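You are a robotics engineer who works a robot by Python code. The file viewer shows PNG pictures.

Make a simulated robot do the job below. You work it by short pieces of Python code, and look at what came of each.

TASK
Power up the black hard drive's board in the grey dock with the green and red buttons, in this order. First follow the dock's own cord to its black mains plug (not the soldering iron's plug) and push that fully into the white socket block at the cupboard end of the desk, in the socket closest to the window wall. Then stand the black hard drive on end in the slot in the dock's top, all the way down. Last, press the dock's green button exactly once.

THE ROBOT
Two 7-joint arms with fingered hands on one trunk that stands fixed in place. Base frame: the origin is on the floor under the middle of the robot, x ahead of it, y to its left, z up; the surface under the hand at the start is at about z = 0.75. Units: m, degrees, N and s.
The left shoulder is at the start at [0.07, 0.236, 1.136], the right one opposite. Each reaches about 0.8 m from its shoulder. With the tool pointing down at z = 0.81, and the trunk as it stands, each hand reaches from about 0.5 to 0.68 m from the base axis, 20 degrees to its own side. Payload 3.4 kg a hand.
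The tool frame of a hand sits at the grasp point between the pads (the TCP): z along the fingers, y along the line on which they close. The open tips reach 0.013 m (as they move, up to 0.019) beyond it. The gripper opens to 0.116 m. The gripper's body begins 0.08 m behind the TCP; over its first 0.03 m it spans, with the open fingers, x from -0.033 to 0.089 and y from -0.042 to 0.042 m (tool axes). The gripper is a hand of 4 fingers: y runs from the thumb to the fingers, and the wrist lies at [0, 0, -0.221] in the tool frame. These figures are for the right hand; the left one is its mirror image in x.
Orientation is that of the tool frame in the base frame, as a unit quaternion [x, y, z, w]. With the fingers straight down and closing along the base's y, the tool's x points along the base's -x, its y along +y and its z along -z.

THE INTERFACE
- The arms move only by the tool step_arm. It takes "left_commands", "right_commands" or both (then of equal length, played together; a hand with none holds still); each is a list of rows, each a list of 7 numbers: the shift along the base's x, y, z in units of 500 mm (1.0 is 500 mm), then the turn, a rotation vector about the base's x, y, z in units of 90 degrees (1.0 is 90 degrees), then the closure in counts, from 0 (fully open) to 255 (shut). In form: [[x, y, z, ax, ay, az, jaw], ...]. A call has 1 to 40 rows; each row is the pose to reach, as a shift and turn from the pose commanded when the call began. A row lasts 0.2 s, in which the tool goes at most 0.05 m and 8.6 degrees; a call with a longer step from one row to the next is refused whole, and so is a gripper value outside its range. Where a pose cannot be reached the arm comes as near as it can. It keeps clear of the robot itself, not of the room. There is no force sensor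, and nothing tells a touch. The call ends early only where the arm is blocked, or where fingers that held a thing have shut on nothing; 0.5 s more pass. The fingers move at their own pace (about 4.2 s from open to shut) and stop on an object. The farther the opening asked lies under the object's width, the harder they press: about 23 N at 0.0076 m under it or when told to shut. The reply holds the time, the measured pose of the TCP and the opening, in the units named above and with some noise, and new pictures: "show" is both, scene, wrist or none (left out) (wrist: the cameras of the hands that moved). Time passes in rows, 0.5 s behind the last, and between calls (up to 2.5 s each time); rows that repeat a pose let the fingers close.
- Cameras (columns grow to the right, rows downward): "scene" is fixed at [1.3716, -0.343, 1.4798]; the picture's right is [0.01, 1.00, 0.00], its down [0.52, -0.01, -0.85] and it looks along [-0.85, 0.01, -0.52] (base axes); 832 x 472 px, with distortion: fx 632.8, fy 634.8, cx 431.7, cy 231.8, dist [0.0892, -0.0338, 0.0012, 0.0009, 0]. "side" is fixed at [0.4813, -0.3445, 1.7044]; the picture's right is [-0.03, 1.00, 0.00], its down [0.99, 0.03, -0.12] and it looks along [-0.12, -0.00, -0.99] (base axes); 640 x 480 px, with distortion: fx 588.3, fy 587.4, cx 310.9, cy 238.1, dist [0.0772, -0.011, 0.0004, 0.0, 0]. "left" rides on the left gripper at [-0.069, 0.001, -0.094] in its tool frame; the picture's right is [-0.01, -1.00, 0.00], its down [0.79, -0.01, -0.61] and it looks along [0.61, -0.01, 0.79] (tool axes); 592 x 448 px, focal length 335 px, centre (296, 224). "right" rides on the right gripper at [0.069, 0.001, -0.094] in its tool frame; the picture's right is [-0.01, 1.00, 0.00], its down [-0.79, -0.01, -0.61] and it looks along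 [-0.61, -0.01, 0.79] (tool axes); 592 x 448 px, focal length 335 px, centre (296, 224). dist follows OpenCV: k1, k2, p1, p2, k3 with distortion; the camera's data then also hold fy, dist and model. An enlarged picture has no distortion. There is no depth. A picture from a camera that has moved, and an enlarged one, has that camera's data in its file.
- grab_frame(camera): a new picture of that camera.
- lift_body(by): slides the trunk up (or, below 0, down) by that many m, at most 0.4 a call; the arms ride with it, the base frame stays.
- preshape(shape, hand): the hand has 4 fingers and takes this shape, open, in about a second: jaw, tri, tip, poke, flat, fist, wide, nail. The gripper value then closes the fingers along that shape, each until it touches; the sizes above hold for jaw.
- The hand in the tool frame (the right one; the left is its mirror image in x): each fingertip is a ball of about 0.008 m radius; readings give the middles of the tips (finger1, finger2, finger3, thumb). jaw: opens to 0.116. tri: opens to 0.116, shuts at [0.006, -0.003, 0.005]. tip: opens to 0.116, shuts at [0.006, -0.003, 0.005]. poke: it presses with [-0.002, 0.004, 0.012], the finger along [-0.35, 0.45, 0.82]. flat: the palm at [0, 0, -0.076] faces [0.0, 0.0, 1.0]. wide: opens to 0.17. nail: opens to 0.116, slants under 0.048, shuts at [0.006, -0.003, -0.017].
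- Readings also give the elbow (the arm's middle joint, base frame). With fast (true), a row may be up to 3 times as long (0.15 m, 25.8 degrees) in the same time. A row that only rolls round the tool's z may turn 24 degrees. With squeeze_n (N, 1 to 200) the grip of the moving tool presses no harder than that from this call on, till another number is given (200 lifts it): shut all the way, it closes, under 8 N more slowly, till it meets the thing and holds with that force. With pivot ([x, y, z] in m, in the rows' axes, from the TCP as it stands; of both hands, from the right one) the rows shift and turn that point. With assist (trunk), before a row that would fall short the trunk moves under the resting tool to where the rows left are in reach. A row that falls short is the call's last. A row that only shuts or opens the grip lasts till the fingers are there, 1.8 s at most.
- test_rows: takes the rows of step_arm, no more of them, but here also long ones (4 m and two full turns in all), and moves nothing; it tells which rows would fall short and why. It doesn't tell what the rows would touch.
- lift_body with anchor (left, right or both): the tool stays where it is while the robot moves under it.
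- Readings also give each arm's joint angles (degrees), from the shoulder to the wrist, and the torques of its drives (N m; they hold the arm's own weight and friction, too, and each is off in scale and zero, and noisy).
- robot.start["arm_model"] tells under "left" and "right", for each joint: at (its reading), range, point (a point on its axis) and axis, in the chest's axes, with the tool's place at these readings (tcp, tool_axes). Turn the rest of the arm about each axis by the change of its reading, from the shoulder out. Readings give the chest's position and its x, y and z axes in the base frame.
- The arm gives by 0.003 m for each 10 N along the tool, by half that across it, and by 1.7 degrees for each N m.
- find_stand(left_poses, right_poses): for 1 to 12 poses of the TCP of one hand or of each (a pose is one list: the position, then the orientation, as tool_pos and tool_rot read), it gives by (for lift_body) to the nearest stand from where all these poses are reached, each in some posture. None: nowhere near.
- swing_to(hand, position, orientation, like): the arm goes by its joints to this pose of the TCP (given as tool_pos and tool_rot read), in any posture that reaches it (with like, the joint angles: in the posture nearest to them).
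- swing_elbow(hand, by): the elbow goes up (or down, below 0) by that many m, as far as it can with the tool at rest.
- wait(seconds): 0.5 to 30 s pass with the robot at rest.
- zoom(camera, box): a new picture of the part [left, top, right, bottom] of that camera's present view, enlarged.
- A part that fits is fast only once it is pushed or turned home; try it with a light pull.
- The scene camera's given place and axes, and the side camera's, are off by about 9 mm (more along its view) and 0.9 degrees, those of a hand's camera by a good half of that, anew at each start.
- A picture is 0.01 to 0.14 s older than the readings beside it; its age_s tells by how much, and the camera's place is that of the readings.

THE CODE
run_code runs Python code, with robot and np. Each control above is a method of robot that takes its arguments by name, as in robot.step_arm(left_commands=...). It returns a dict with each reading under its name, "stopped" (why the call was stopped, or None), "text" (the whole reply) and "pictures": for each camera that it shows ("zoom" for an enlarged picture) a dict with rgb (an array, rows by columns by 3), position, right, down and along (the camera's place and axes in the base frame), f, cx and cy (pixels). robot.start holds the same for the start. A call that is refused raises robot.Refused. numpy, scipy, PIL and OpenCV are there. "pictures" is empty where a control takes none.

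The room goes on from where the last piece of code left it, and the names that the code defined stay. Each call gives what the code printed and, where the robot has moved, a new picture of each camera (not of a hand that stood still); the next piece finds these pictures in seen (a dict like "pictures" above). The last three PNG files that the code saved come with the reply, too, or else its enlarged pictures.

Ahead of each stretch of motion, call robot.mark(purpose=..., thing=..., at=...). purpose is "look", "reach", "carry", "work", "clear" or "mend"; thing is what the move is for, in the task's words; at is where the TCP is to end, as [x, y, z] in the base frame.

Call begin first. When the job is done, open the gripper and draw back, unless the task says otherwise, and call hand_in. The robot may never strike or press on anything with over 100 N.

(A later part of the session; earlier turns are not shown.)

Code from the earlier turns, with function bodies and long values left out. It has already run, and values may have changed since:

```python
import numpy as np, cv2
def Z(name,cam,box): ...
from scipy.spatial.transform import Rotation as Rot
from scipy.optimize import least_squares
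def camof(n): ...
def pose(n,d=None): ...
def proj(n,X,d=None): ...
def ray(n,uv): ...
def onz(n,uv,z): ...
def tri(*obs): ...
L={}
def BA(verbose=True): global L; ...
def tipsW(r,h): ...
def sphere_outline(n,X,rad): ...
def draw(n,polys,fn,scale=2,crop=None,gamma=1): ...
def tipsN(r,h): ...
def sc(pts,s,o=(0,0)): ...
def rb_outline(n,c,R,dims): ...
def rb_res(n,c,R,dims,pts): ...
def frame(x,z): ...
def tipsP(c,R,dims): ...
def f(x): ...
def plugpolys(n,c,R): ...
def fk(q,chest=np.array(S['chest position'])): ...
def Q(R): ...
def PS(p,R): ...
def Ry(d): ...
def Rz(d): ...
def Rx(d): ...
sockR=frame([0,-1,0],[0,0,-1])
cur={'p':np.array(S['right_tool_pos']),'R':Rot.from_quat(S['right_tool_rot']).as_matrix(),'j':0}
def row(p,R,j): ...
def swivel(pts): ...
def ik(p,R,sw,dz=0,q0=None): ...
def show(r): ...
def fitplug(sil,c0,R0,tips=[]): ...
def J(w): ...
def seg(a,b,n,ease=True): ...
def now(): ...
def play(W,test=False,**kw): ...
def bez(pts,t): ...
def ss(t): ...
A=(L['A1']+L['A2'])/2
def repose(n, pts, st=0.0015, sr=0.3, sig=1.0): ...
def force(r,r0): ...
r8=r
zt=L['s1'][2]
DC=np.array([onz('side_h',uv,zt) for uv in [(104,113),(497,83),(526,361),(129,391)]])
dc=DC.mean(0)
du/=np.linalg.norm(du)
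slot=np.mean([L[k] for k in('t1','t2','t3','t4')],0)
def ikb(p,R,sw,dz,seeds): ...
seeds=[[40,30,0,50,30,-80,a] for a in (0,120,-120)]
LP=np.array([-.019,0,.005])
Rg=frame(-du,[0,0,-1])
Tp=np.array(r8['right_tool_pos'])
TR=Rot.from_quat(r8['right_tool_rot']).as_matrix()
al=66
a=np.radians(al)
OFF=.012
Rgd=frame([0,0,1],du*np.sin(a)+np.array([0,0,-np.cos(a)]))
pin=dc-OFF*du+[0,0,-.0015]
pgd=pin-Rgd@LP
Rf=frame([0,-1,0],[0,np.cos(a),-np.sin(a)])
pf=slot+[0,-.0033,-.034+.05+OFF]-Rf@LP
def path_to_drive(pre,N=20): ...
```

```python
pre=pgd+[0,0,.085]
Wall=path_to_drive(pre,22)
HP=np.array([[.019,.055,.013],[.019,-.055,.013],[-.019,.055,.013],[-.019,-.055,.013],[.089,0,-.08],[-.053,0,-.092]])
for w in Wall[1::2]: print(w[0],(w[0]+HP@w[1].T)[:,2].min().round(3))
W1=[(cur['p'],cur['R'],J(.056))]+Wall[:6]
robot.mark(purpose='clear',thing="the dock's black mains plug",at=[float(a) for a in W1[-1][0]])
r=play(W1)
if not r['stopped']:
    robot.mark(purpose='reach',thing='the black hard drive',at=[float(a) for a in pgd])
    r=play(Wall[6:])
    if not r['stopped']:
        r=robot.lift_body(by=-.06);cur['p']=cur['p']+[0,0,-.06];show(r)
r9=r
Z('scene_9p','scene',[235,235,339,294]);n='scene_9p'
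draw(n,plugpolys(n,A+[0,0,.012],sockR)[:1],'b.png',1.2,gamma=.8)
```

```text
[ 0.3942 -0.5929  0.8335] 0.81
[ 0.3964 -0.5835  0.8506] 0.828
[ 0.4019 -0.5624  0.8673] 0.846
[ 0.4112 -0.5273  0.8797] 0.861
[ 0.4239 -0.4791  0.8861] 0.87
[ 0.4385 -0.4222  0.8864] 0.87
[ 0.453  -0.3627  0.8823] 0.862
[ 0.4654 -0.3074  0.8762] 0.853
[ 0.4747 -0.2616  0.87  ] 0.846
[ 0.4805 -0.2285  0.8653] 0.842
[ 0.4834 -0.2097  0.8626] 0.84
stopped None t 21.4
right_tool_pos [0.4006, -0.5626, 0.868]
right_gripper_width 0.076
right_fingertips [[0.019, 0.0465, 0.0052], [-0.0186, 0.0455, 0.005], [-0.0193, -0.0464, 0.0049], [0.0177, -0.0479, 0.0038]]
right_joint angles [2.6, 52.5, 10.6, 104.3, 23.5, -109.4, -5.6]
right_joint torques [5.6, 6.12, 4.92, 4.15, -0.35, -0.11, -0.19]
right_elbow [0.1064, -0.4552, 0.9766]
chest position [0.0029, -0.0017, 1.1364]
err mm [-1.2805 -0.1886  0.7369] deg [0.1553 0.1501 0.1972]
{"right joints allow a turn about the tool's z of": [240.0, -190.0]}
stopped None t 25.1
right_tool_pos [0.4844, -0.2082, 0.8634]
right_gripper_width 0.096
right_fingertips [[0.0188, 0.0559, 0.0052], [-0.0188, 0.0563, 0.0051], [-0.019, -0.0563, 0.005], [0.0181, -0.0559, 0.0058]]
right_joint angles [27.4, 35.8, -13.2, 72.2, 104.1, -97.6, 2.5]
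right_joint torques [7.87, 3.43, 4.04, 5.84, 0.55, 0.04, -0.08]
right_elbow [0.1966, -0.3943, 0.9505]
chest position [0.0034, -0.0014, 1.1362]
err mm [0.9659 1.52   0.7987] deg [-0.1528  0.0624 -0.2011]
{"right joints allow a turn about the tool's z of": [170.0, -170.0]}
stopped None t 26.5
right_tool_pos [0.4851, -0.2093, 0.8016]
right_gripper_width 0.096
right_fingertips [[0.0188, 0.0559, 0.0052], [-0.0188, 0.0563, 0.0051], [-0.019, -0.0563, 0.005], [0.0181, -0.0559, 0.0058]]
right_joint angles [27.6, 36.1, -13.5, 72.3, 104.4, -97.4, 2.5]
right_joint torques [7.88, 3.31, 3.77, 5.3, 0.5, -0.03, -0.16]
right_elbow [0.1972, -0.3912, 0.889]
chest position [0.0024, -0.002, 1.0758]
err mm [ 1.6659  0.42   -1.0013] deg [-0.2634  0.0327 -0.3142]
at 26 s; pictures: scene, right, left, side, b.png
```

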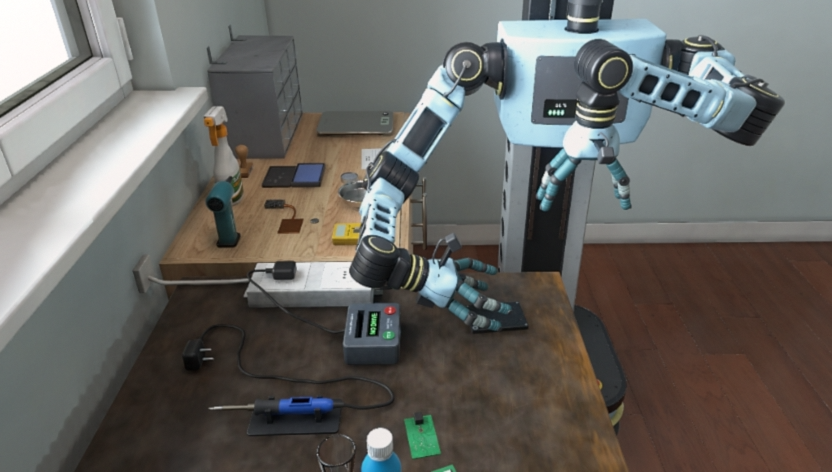

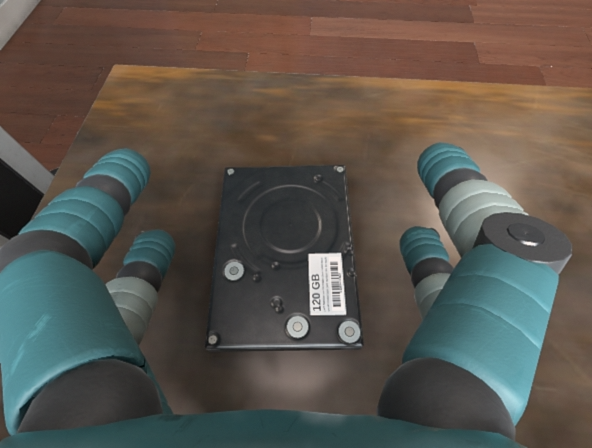

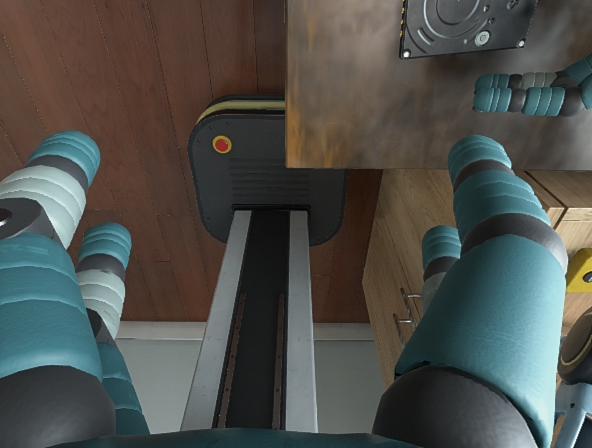

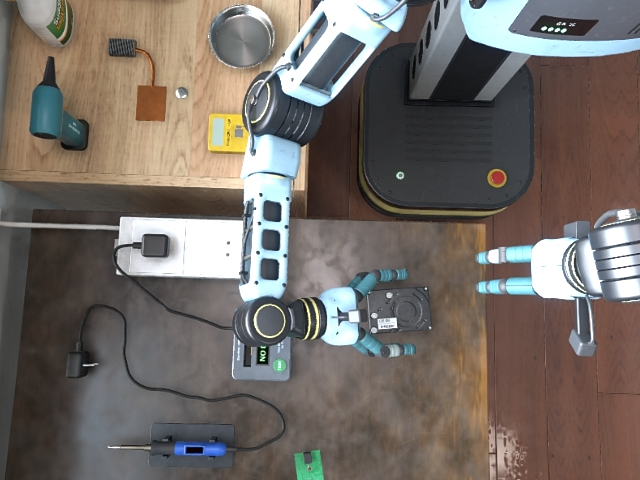

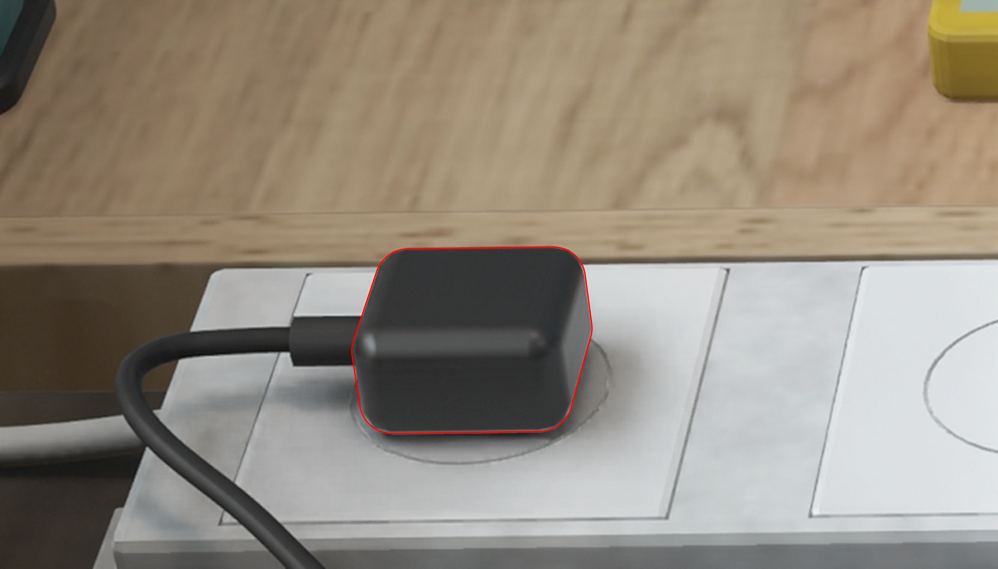

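```python
Z('right_9h','right',[110,120,460,385]);Z('scene_9h','scene',[437,278,557,346]);Z('side_9h','side',[340,260,475,361]);Z('left_9h','left',[385,0,565,136])
for n,fn,s_ in (('right_9h','a.png',2),('scene_9h','b.png',1.5),('left_9h','c.png',2)):
    draw(n,[proj(n,L[k]) for k in('s1','s2','s3','w1','w2','w3')]+[sphere_outline(n,X,.008) for X in tipsW(r9,'right')],fn,s_,gamma=.8)
print(tipsW(r9,'right'))
```

```text
[[ 0.5395 -0.1913  0.8165]
 [ 0.5414 -0.2067  0.7823]
 [ 0.4294 -0.2182  0.7823]
 [ 0.4282 -0.2022  0.8158]]
at 26 s; pictures: a.png, b.png, c.png
```

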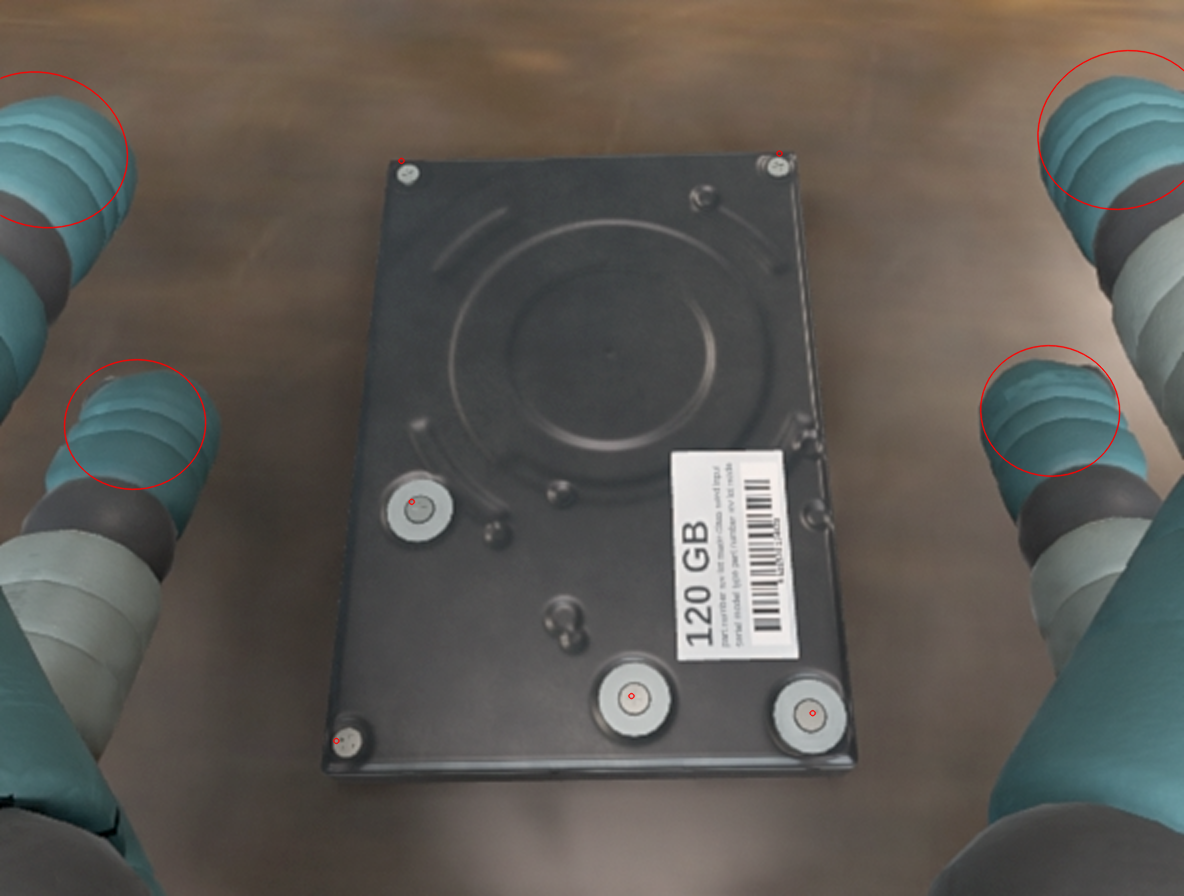

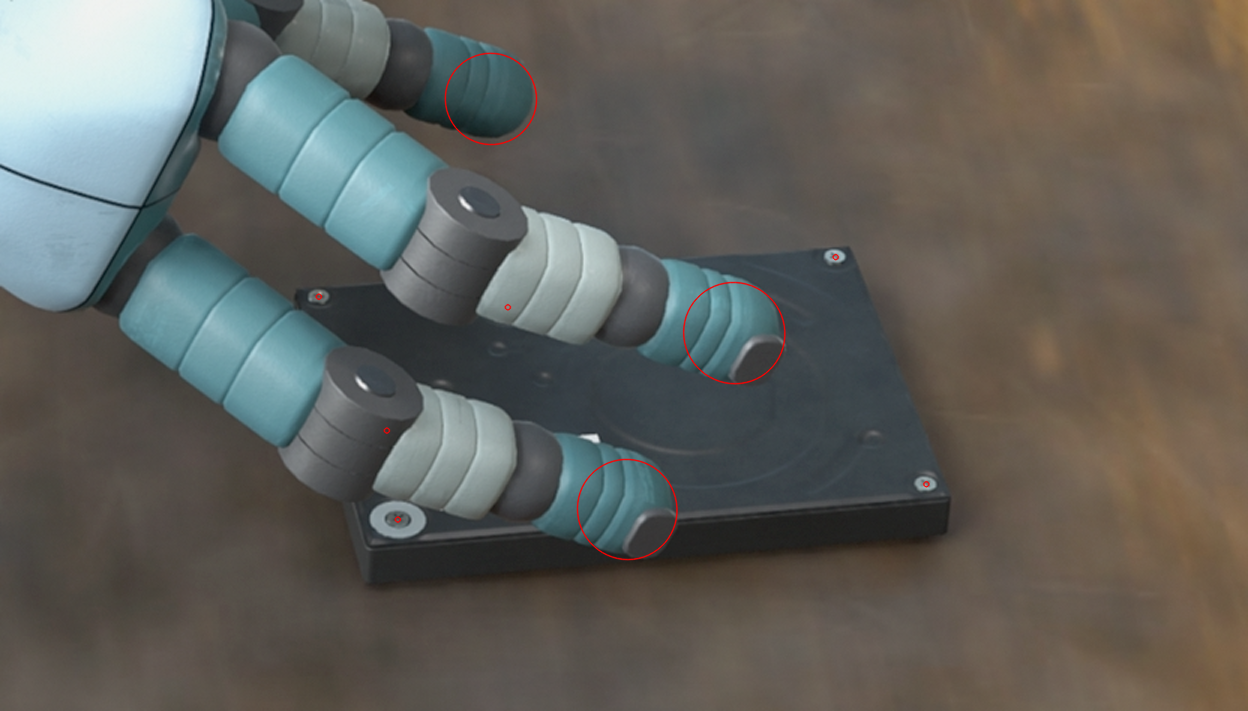

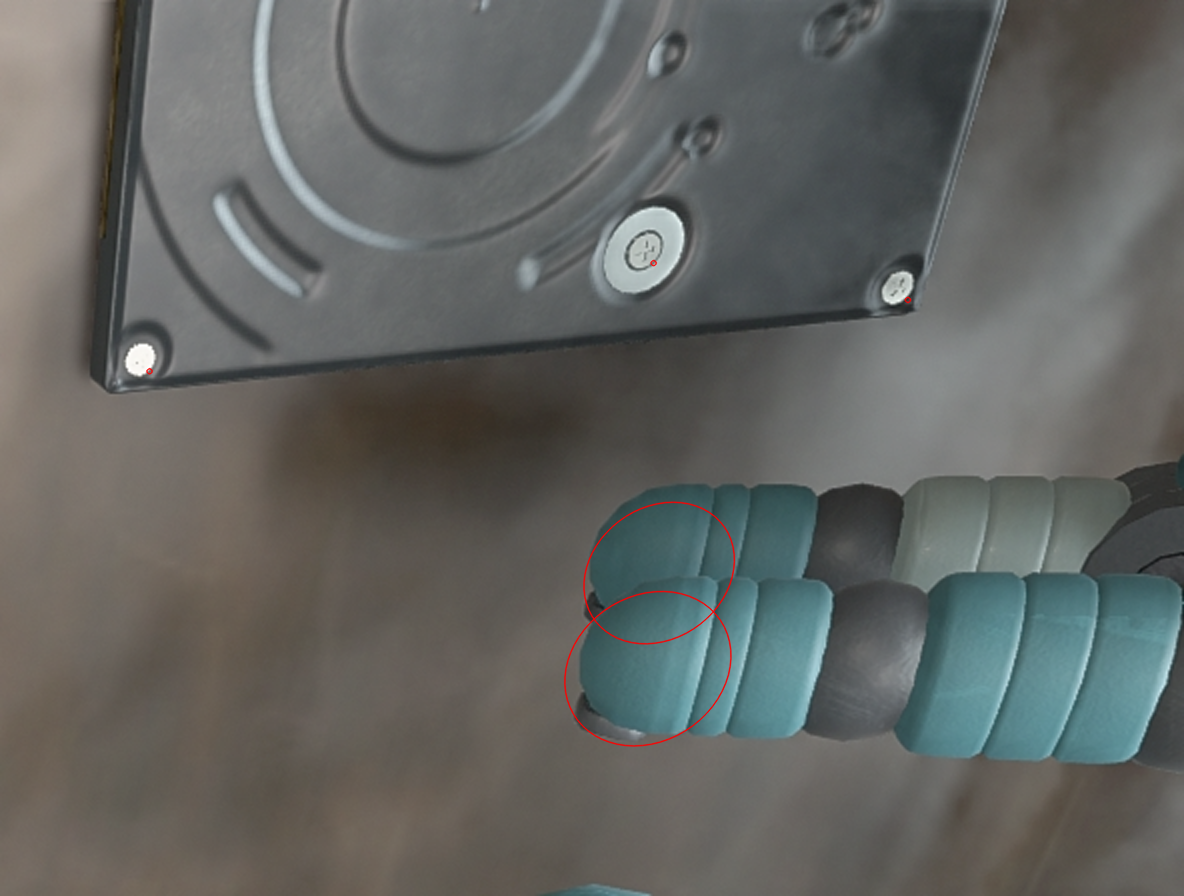

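```python
o9=dict(s1=(347,743),s2=(408,173.5),s3=(778,166.5),w1=(420,510),w2=(634,698),w3=(810,715.5))
n=repose('right_9h',[(L[k],sc(v,2)) for k,v in o9.items()],st=.003,sr=.25,sig=.7)
def carry_over(n0,n1,X):
    c0,R0=pose(n0);c1,R1=pose(n1);return (np.array(X)-c0)@R0@R1.T+c1
T9=carry_over('right_9h',n,tipsW(r9,'right'));print(T9, (T9[1]+T9[2])/2-pin)
# drive thickness from its near face
for top,bot in (((949,497),(947,534)),((366,546),(369,585))):
    X=onz('scene_9h',sc(top,1.5),zt);zz=np.linspace(.745,.755,101);e=[np.linalg.norm(proj('scene_9h',[X[0],X[1],z])[0]-sc(bot,1.5)) for z in zz];print(X,zz[np.argmin(e)])
for n_,fn in (('side_9h','a.png'),('scene_9h','b.png')): draw(n_,[sphere_outline(n_,X,.008) for X in T9],fn,1.5)
```

```text
repose right_9h dc [-0.2648 -0.388   4.3094] dr [-0.0384  0.0204 -0.0284] res [ 0.  -0.3 -0.1  0.4  0.1  0.  -0.4 -0.6  0.   0.6  0.3 -0.1]
[[ 0.5392 -0.1918  0.8208]
 [ 0.5411 -0.2072  0.7866]
 [ 0.4291 -0.2186  0.7866]
 [ 0.428  -0.2026  0.8201]] [ 0.0013 -0.0001  0.0284]
[ 0.5125 -0.1482  0.7597] 0.7518
[ 0.5228 -0.2467  0.7597] 0.7514
at 26 s; pictures: a.png, b.png
```

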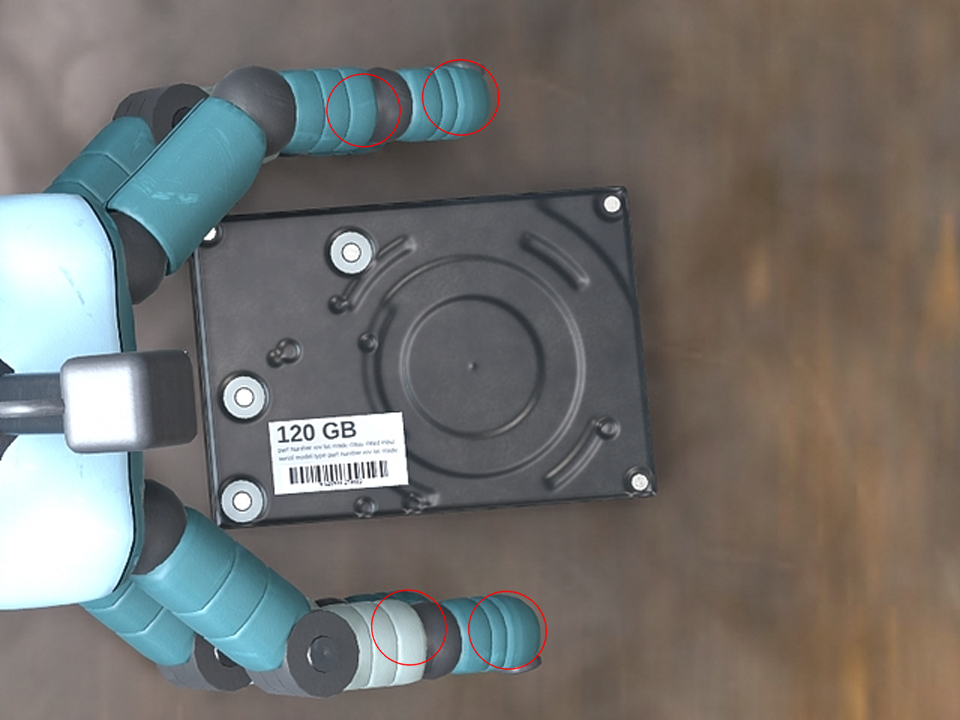

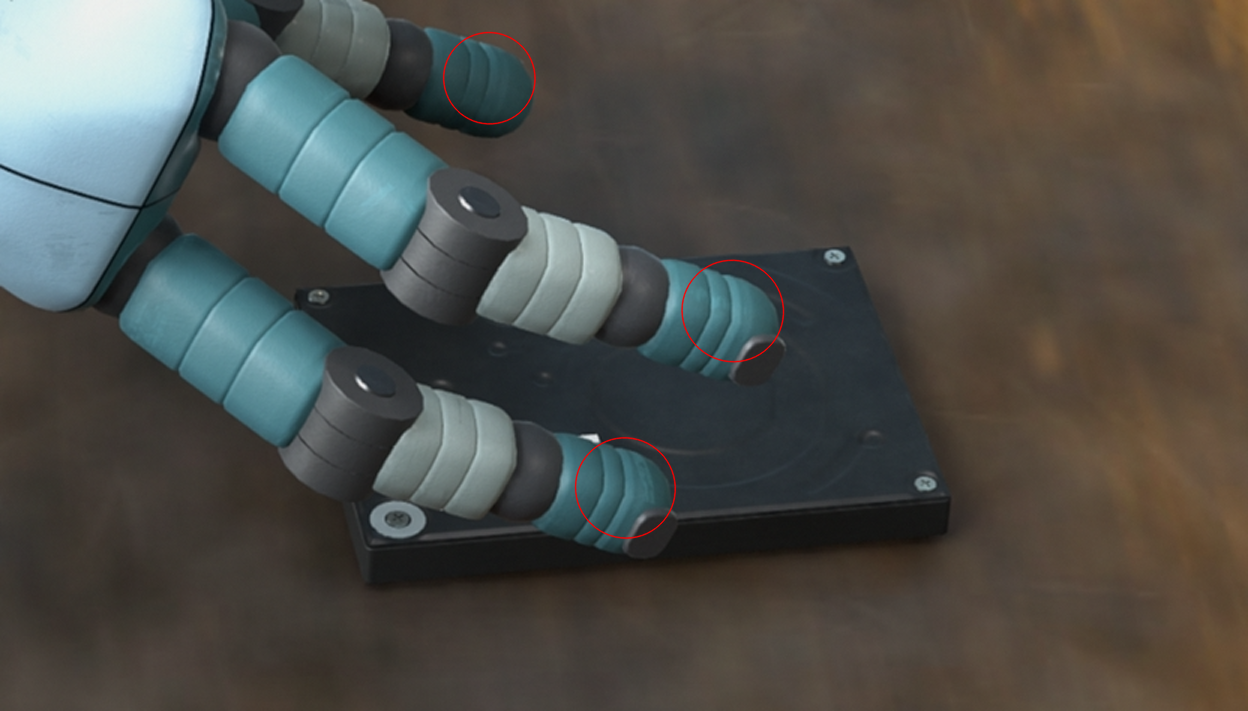

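```python
pt=cur['p']+[-.0008,0,-.026]
robot.mark(purpose='reach',thing='the black hard drive',at=[float(a) for a in pt])
r=play(seg(now(),(pt,cur['R'],J(.083)),5));r10=r;print(force(r10,r9));print(tipsW(r,'right'))
Z('scene_10h','scene',[437,283,557,351]);Z('right_10h','right',[110,140,460,405]);Z('left_10h','left',[425,0,565,106])
for n,fn,s_ in (('right_10h','a.png',1.5),('scene_10h','b.png',1.5),('left_10h','c.png',1.5)):
    draw(n,[sphere_outline(n,X,.008) for X in tipsW(r,'right')] if n[0]=='s' else [],fn,s_,gamma=.8)
```

```text
stopped None t 28.0
right_tool_pos [0.484, -0.2101, 0.7771]
right_gripper_width 0.0822
right_fingertips [[0.0188, 0.0496, 0.0054], [-0.0192, 0.0487, 0.0045], [-0.0189, -0.0483, 0.0054], [0.0186, -0.0496, 0.0054]]
right_joint angles [27.2, 34.6, -14.5, 68.1, 103.1, -96.9, -2.0]
right_joint torques [7.55, 2.99, 2.98, 4.63, 0.06, -0.09, -0.1]
right_elbow [0.2007, -0.3861, 0.8868]
chest position [0.0021, -0.0019, 1.076]
err mm [ 1.3659 -0.38    0.4987] deg [ 0.1889 -0.0318 -0.1737]
{"right joints allow a turn about the tool's z of": [180.0, -170.0]}
[ 0.8027  0.7866 -2.1998]
[[ 0.532  -0.1926  0.7922]
 [ 0.5328 -0.2087  0.7578]
 [ 0.4362 -0.2177  0.7576]
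 [ 0.4334 -0.2028  0.7919]]
at 28 s; pictures: scene, right, side, a.png, b.png, c.png
```

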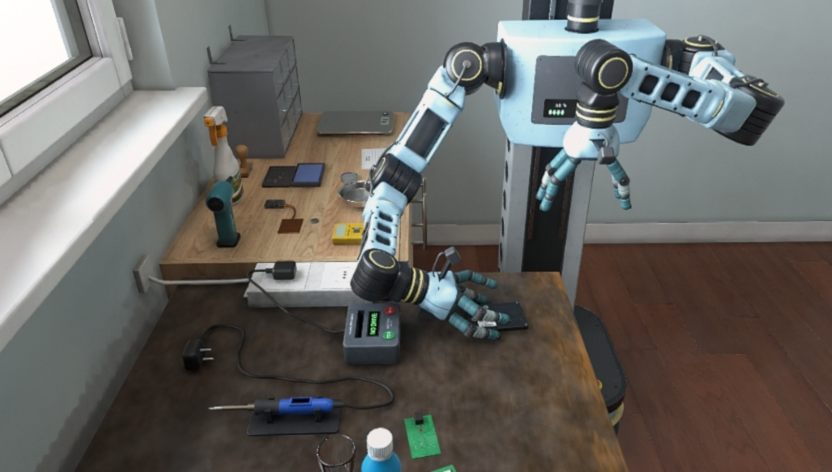

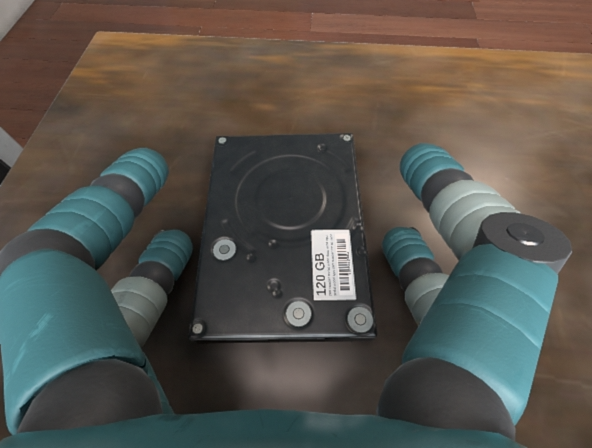

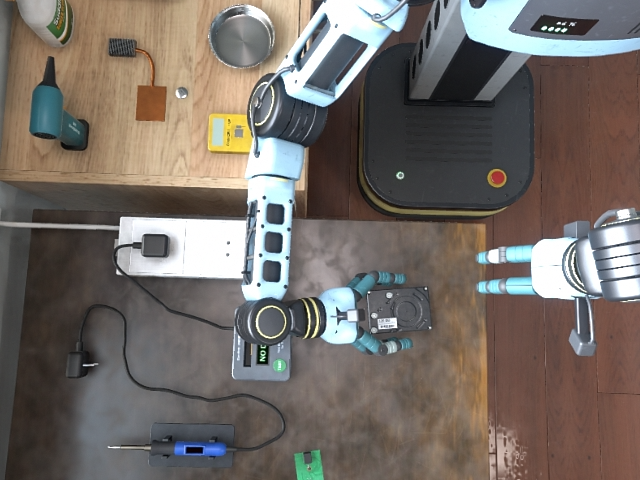

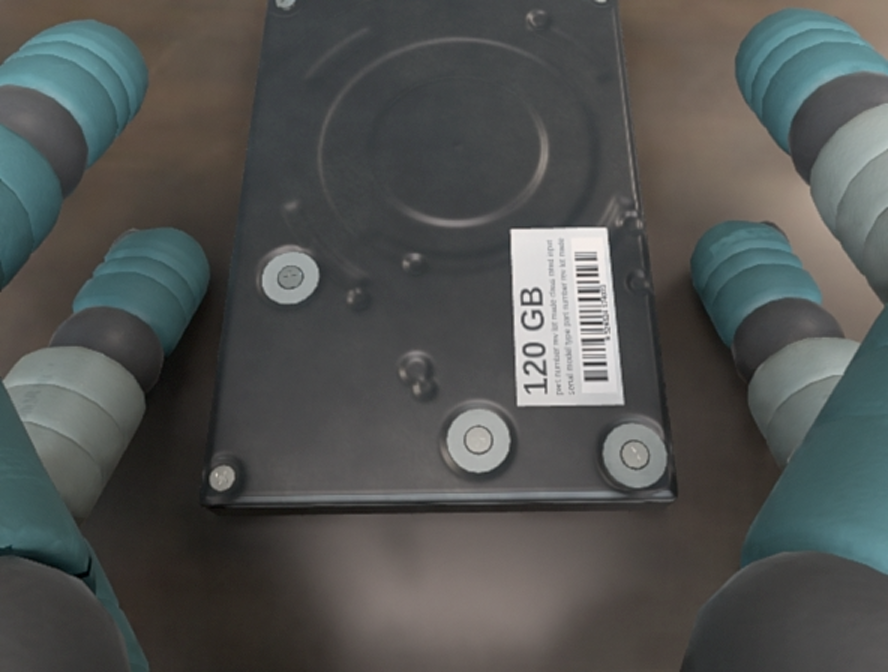

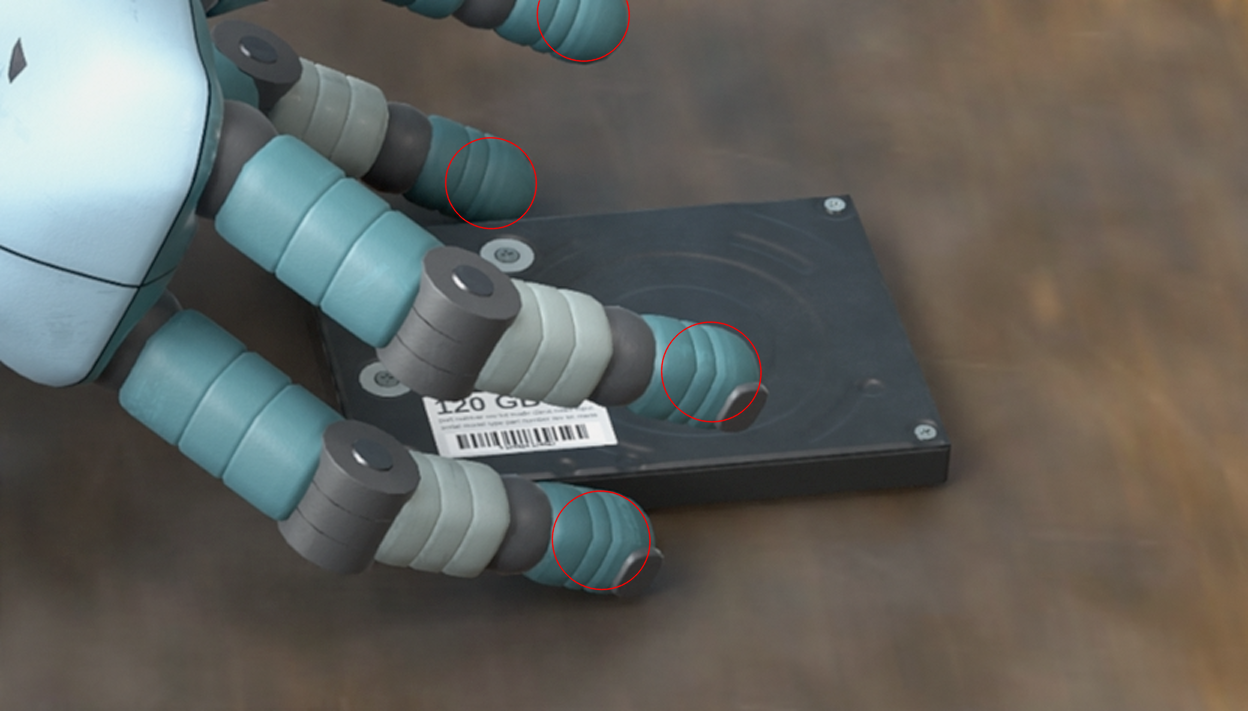

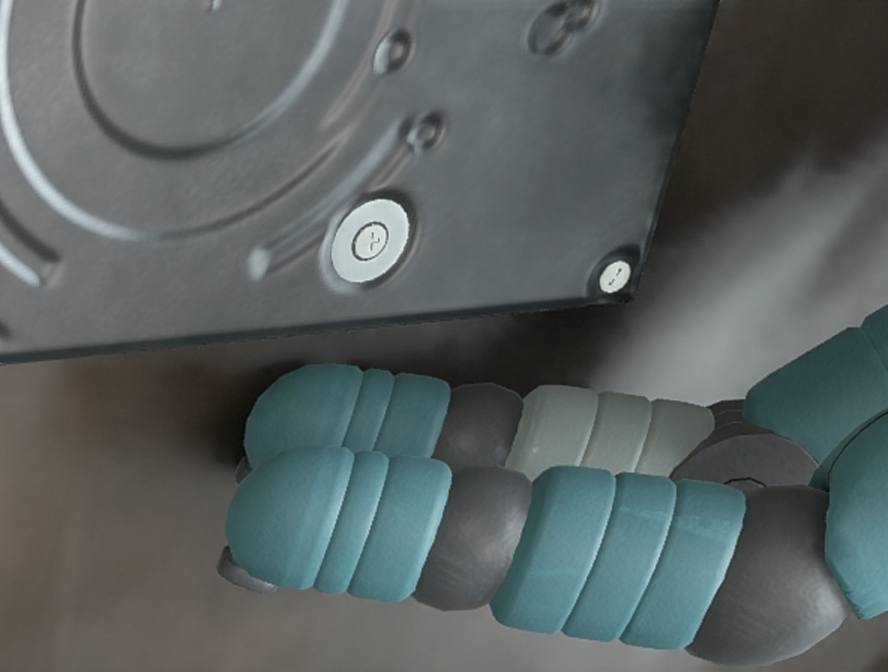

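```python
pt=cur['p']+[-.0007,0,-.0007]
r=play([(pt,cur['R'],J(.078)),(pt,cur['R'],J(.058)),(pt,cur['R'],J(.058))]);r11=r;print(force(r11,r9));print(tipsW(r,'right'))
Z('scene_11h','scene',[437,283,557,351]);Z('right_11h','right',[110,110,460,375])
for n,fn,s_ in (('right_11h','a.png',1.5),('scene_11h','b.png',1.5)):
    draw(n,[sphere_outline(n,X,.008) for X in tipsW(r,'right')]+[proj(n,L[k]) for k in('s2','s3','w1')] if n[0]=='s' else [],fn,s_,gamma=.8)
```

```text
stopped None t 29.7
right_tool_pos [0.4839, -0.2083, 0.7759]
right_gripper_width 0.0598
right_fingertips [[0.0188, 0.0361, 0.0052], [-0.0182, 0.0411, 0.005], [-0.0196, -0.0415, 0.0056], [0.0179, -0.0372, 0.0041]]
right_joint angles [27.0, 34.7, -14.4, 68.4, 103.2, -96.9, -1.9]
right_joint torques [6.96, 3.65, 2.96, 4.63, -0.08, -0.06, -0.11]
right_elbow [0.1982, -0.3883, 0.8833]
chest position [0.0021, -0.0018, 1.0759]
err mm [ 1.9659  1.42   -0.0013] deg [ 0.1889 -0.0318 -0.1737]
{"right joints allow a turn about the tool's z of": [180.0, -170.0]}
[-0.0374 -0.414  -2.6203]
[[ 0.5185 -0.1923  0.791 ]
 [ 0.5251 -0.2069  0.7573]
 [ 0.4429 -0.2153  0.7557]
 [ 0.4458 -0.2012  0.7906]]
at 30 s; pictures: scene, right, side, a.png, b.png
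```

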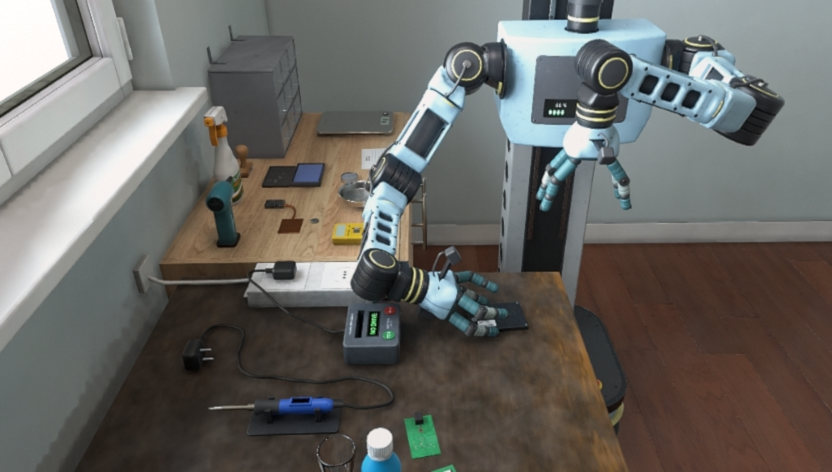

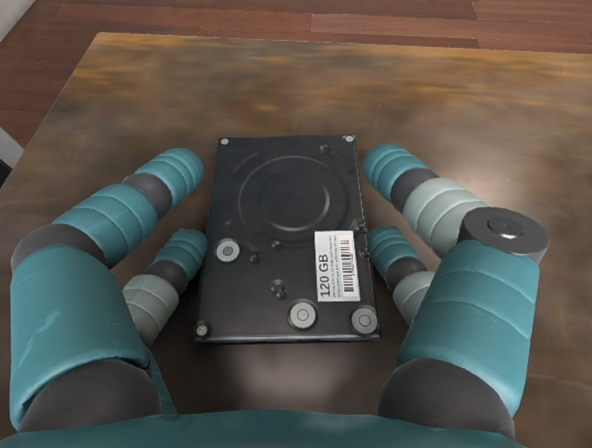

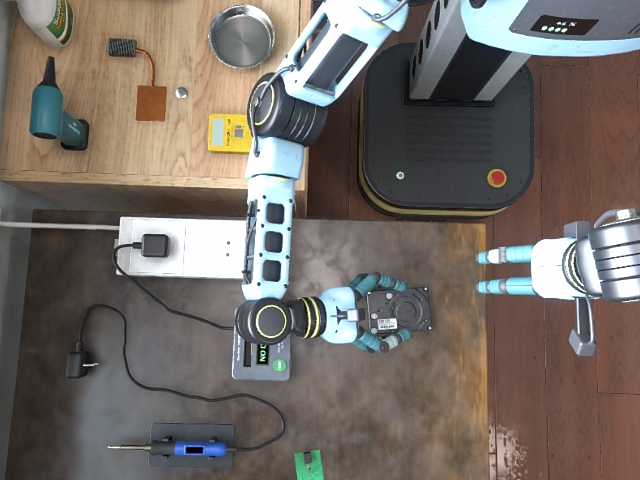

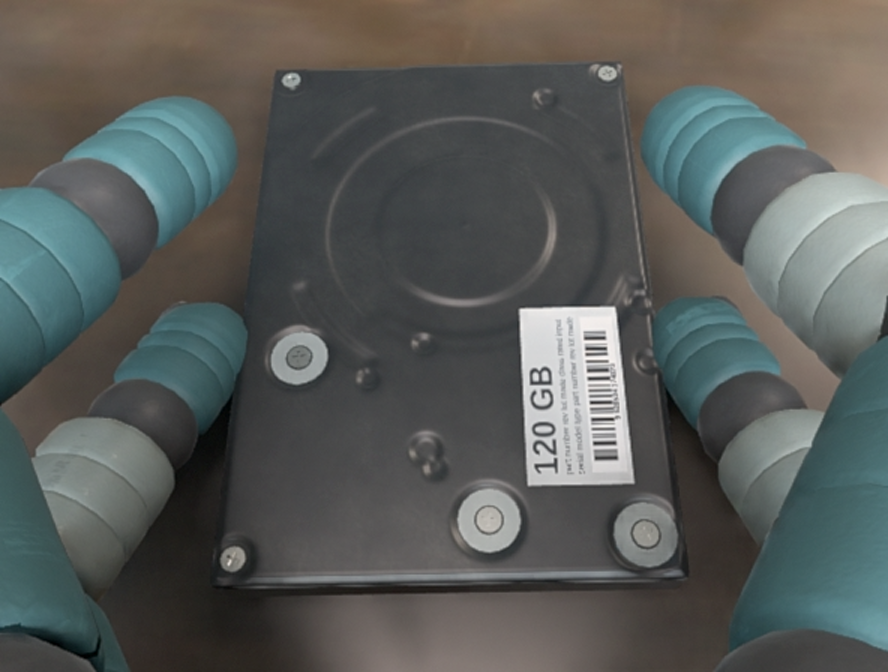

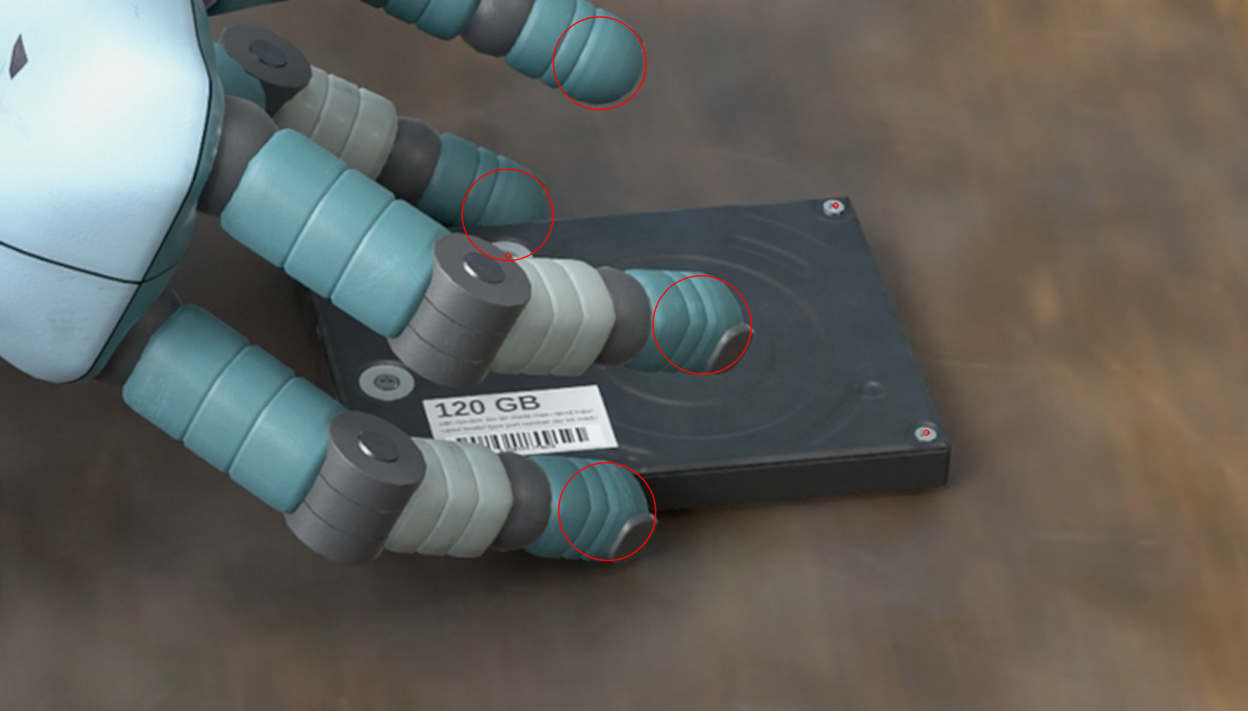

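```python
robot.mark(purpose='carry',thing='the black hard drive',at=[float(a) for a in pf])
pt=cur['p']+[0,0,.03]
r=play(seg(now(),(pt,cur['R'],cur['j']),5));r12=r;print(force(r12,r9))
Z('scene_12h','scene',[437,270,557,338]);Z('right_12h','right',[110,110,460,375])
for n,fn,s_ in (('right_12h','a.png',1.5),('scene_12h','b.png',1.5)):
    draw(n,[proj(n,L[k]+[0,0,.03]) for k in('s2','s3','w1','w2')] if n[0]=='s' else [],fn,s_,gamma=.8)
```

```text
stopped None t 31.3
right_tool_pos [0.4833, -0.2092, 0.8059]
right_gripper_width 0.0596
right_fingertips [[0.0188, 0.0361, 0.0052], [-0.0186, 0.0403, 0.0051], [-0.0196, -0.0403, 0.0057], [0.0179, -0.0372, 0.0041]]
right_joint angles [27.3, 36.1, -13.0, 73.0, 104.5, -97.7, 3.1]
right_joint torques [8.63, 3.3, 4.15, 5.51, 0.73, -0.02, -0.16]
right_elbow [0.1986, -0.3929, 0.8871]
chest position [0.0027, -0.002, 1.0759]
err mm [ 1.3659  0.52   -0.0013] deg [-0.0396  0.0445 -0.3118]
{"right joints allow a turn about the tool's z of": [170.0, -170.0]}
[ 0.3252 -0.0797  1.4123]
at 31 s; pictures: scene, right, side, a.png, b.png
```

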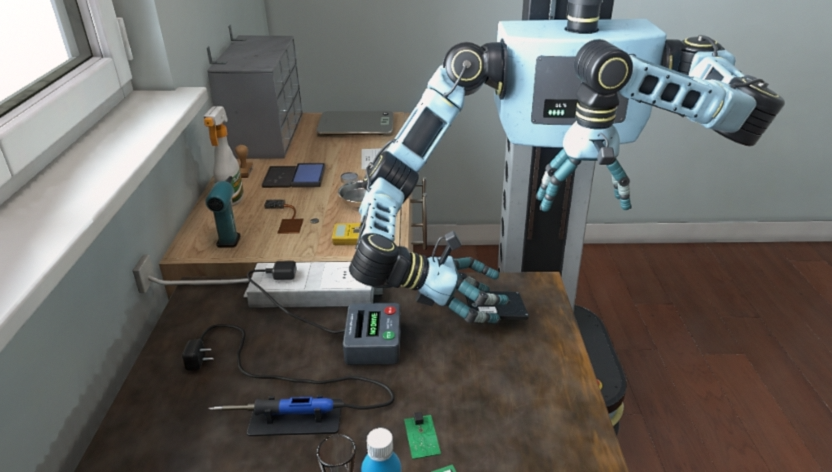

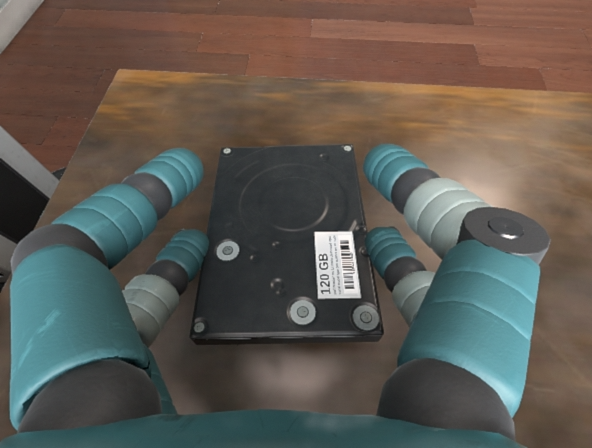

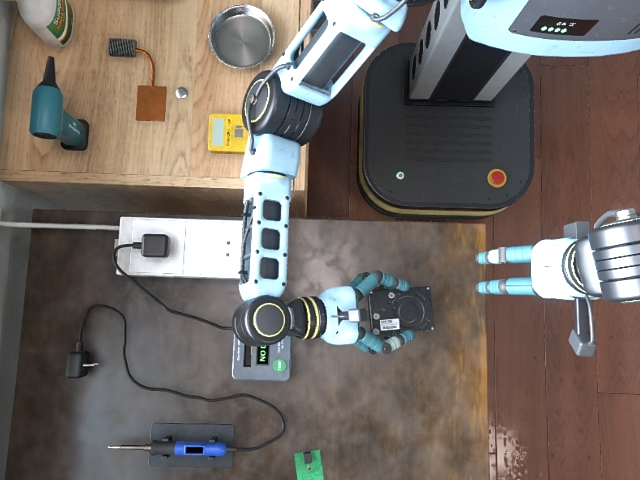

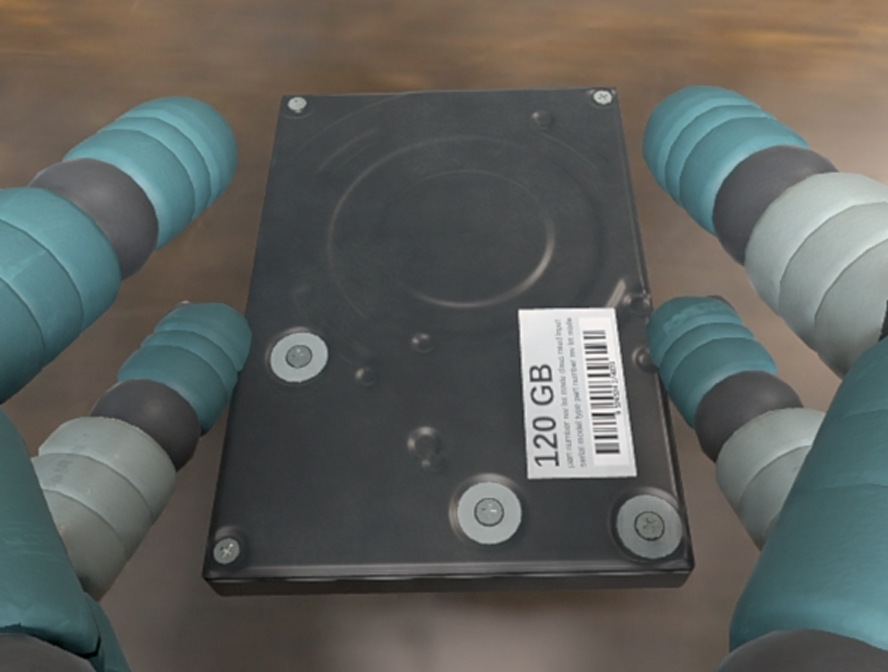

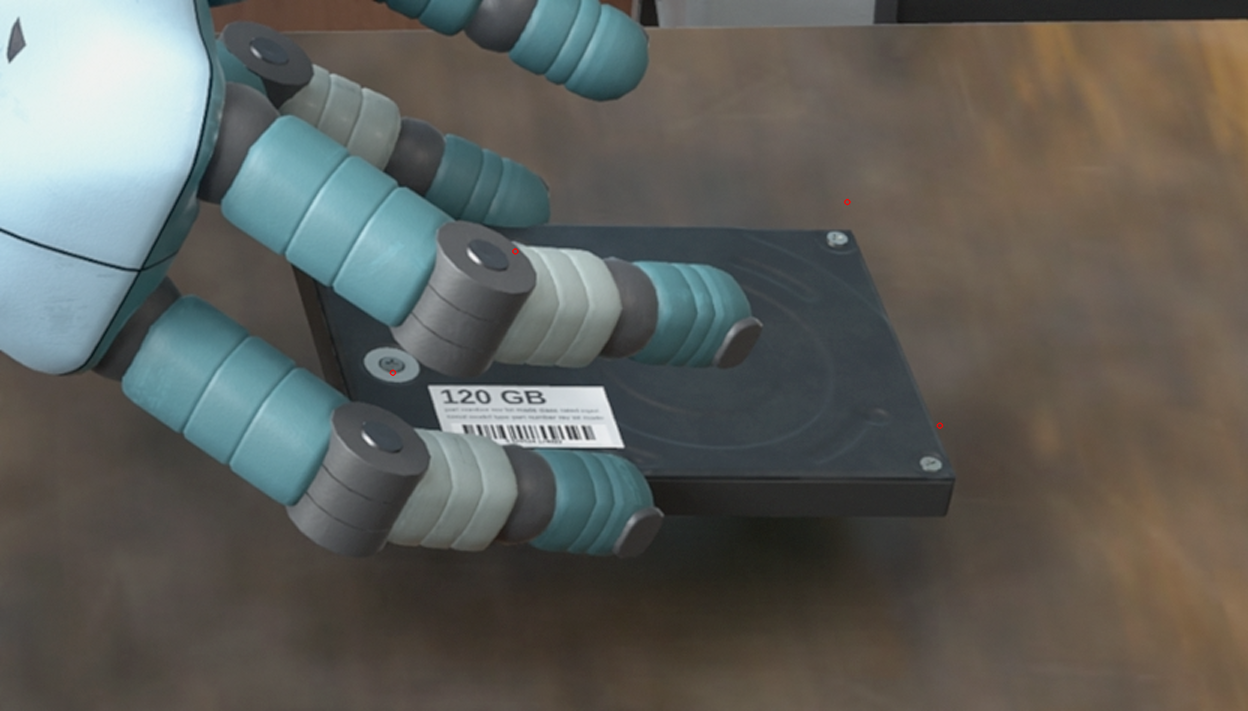

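```python
DR0=frame(du,[0,0,1]);DM={k:DR0.T@(L[k]-dc) for k in('s1','s2','s3','w1','w2','w3')}
for i in range(4): DM[f'c{i}']=DR0.T@(DC[i]-dc)
def fitdrive(obs,c0,R0):
    def f(x):
        c=c0+x[:3];R=Rot.from_rotvec(x[3:]).as_matrix()@R0
        return np.concatenate([proj(n,c+R@DM[k])[0]-uv for n,k,uv in obs])
    s=least_squares(f,np.zeros(6),x_scale=.001);print('rms',np.sqrt(np.mean(s.fun**2)).round(2))
    return c0+s.x[:3],Rot.from_rotvec(s.x[3:]).as_matrix()@R0
def inhand(r,c,R):
    TR=Rot.from_quat(r['right_tool_rot']).as_matrix();return TR.T@(c-r['right_tool_pos']),TR.T@R
o11=dict(s1=(232,558),s2=(291,79),s3=(607,73),w1=(298,357),w2=(488,520),w3=(645,534))
o12=dict(s1=(226,550),s2=(297,103.5),s3=(602,96.5),w1=(299,356),w2=(489,512),w3=(649,525))
for n,o,rr in (('right_11h',o11,r11),('right_12h',o12,r12)):
    c,R=fitdrive([(n,k,sc(v,1.5)) for k,v in o.items()],dc,DR0);print(c-dc,np.degrees(Rot.from_matrix(DR0.T@R).as_rotvec()),(tipsW(rr,'right')[1:3]-c)@R)
hc,hR=inhand(r12,c,R)
Z('right_12b','right',[110,110,460,375]);draw('right_12b',[[sc(v,1.5)] for v in o12.values()],'a.png',1.5,gamma=.8)
DRf=frame([0,0,-1],[0,-1,0])
Rt_f=DRf@hR.T;cf=slot+[0,-.0046,.05+.012];pt_f=cf-Rt_f@hc;print(pt_f,Rt_f)
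def carry_path(N=34):
    W=[];R0=cur['R'];p0=cur['p']+R0@LP;p1=pt_f+Rt_f@LP
    yaw0=np.degrees(np.arctan2(-du[0],du[1]));yaw=-180-yaw0
    rv=Rot.from_matrix(Rz(-yaw)@Rt_f@R0.T).as_rotvec()
    for i in range(1,N+1):
        t=i/N;a=.5*ss(t/.45)+.5*min(1,t/.45);u=np.clip((t-.1)/.9,0,1);b=.6*ss(u)+.4*u
        R=Rz(yaw*b)@Rot.from_rotvec(rv*a).as_matrix()@R0
        p=p0+(p1-p0)*np.array([ss((t-.15)/.85),ss((t-.1)/.9),ss(t/.45)])+[0,0,.008*np.sin(np.pi*t)]
        W.append((p-R@LP,R,cur['j']))
    return W
W=carry_path();CB=np.array([[a*.05,b*.035,c_] for a in(-1,1) for b in(-1,1) for c_ in(0,-.0095)])
for w0,w in list(zip(W,W[1:]))[::3]:
    X=w[0]+(hc+CB@hR.T)@w[1].T;print(w[0],X[:,2].min().round(3),X[:,1].min().round(3),np.degrees(Rot.from_matrix(w[1]@w0[1].T).magnitude()).round(1))
t=play(W+[(pt_f-[0,0,.055],Rt_f,cur['j'])],True)
```

```text
rms 0.16
[ 0.001  -0.0003 -0.0038] [ 0.1791 -0.1868  0.1656] [[-0.0101 -0.0407  0.0016]
 [-0.0096  0.0419 -0.0003]]
rms 0.23
[ 0.0012 -0.0008  0.0255] [0.1519 6.5591 0.3327] [[-0.0109 -0.039   0.0005]
 [-0.0097  0.0416 -0.0007]]
[ 0.5416 -0.4616  0.864 ] [[-0.0026 -0.9999 -0.011 ]
 [-0.9538 -0.0009  0.3003]
 [-0.3003  0.0113 -0.9538]]
[ 0.4817 -0.2073  0.8105] 0.768 -0.257 4.2
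[ 0.482  -0.2039  0.8261] 0.77 -0.254 6.9
[ 0.4872 -0.2114  0.8455] 0.781 -0.266 8.5
[ 0.4979 -0.2319  0.8624] 0.796 -0.286 8.9
[ 0.5109 -0.2638  0.8716] 0.81 -0.312 8.5
[ 0.523  -0.3028  0.872 ] 0.812 -0.346 7.8
[ 0.5328 -0.3444  0.8717] 0.812 -0.378 7.9
[ 0.5393 -0.3843  0.8708] 0.811 -0.406 7.6
[ 0.5427 -0.4185  0.8694] 0.81 -0.426 6.8
[ 0.5437 -0.444   0.8675] 0.808 -0.438 5.7
[ 0.5429 -0.4586  0.8654] 0.806 -0.443 4.1
right hand would fall short: row 32 (row 32: the arm is stretched; short by 0.003 m and 236.0 degrees; another posture of the arm reaches the last pose; with assist the robot looks for a place from which the rows are in reach)
right fingertips at the last pose, as now bent (base frame): [[0.507, -0.478, 0.798], [0.503, -0.441, 0.81], [0.583, -0.441, 0.809], [0.58, -0.477, 0.799]]
at 31 s; pictures: scene, side, a.png
```

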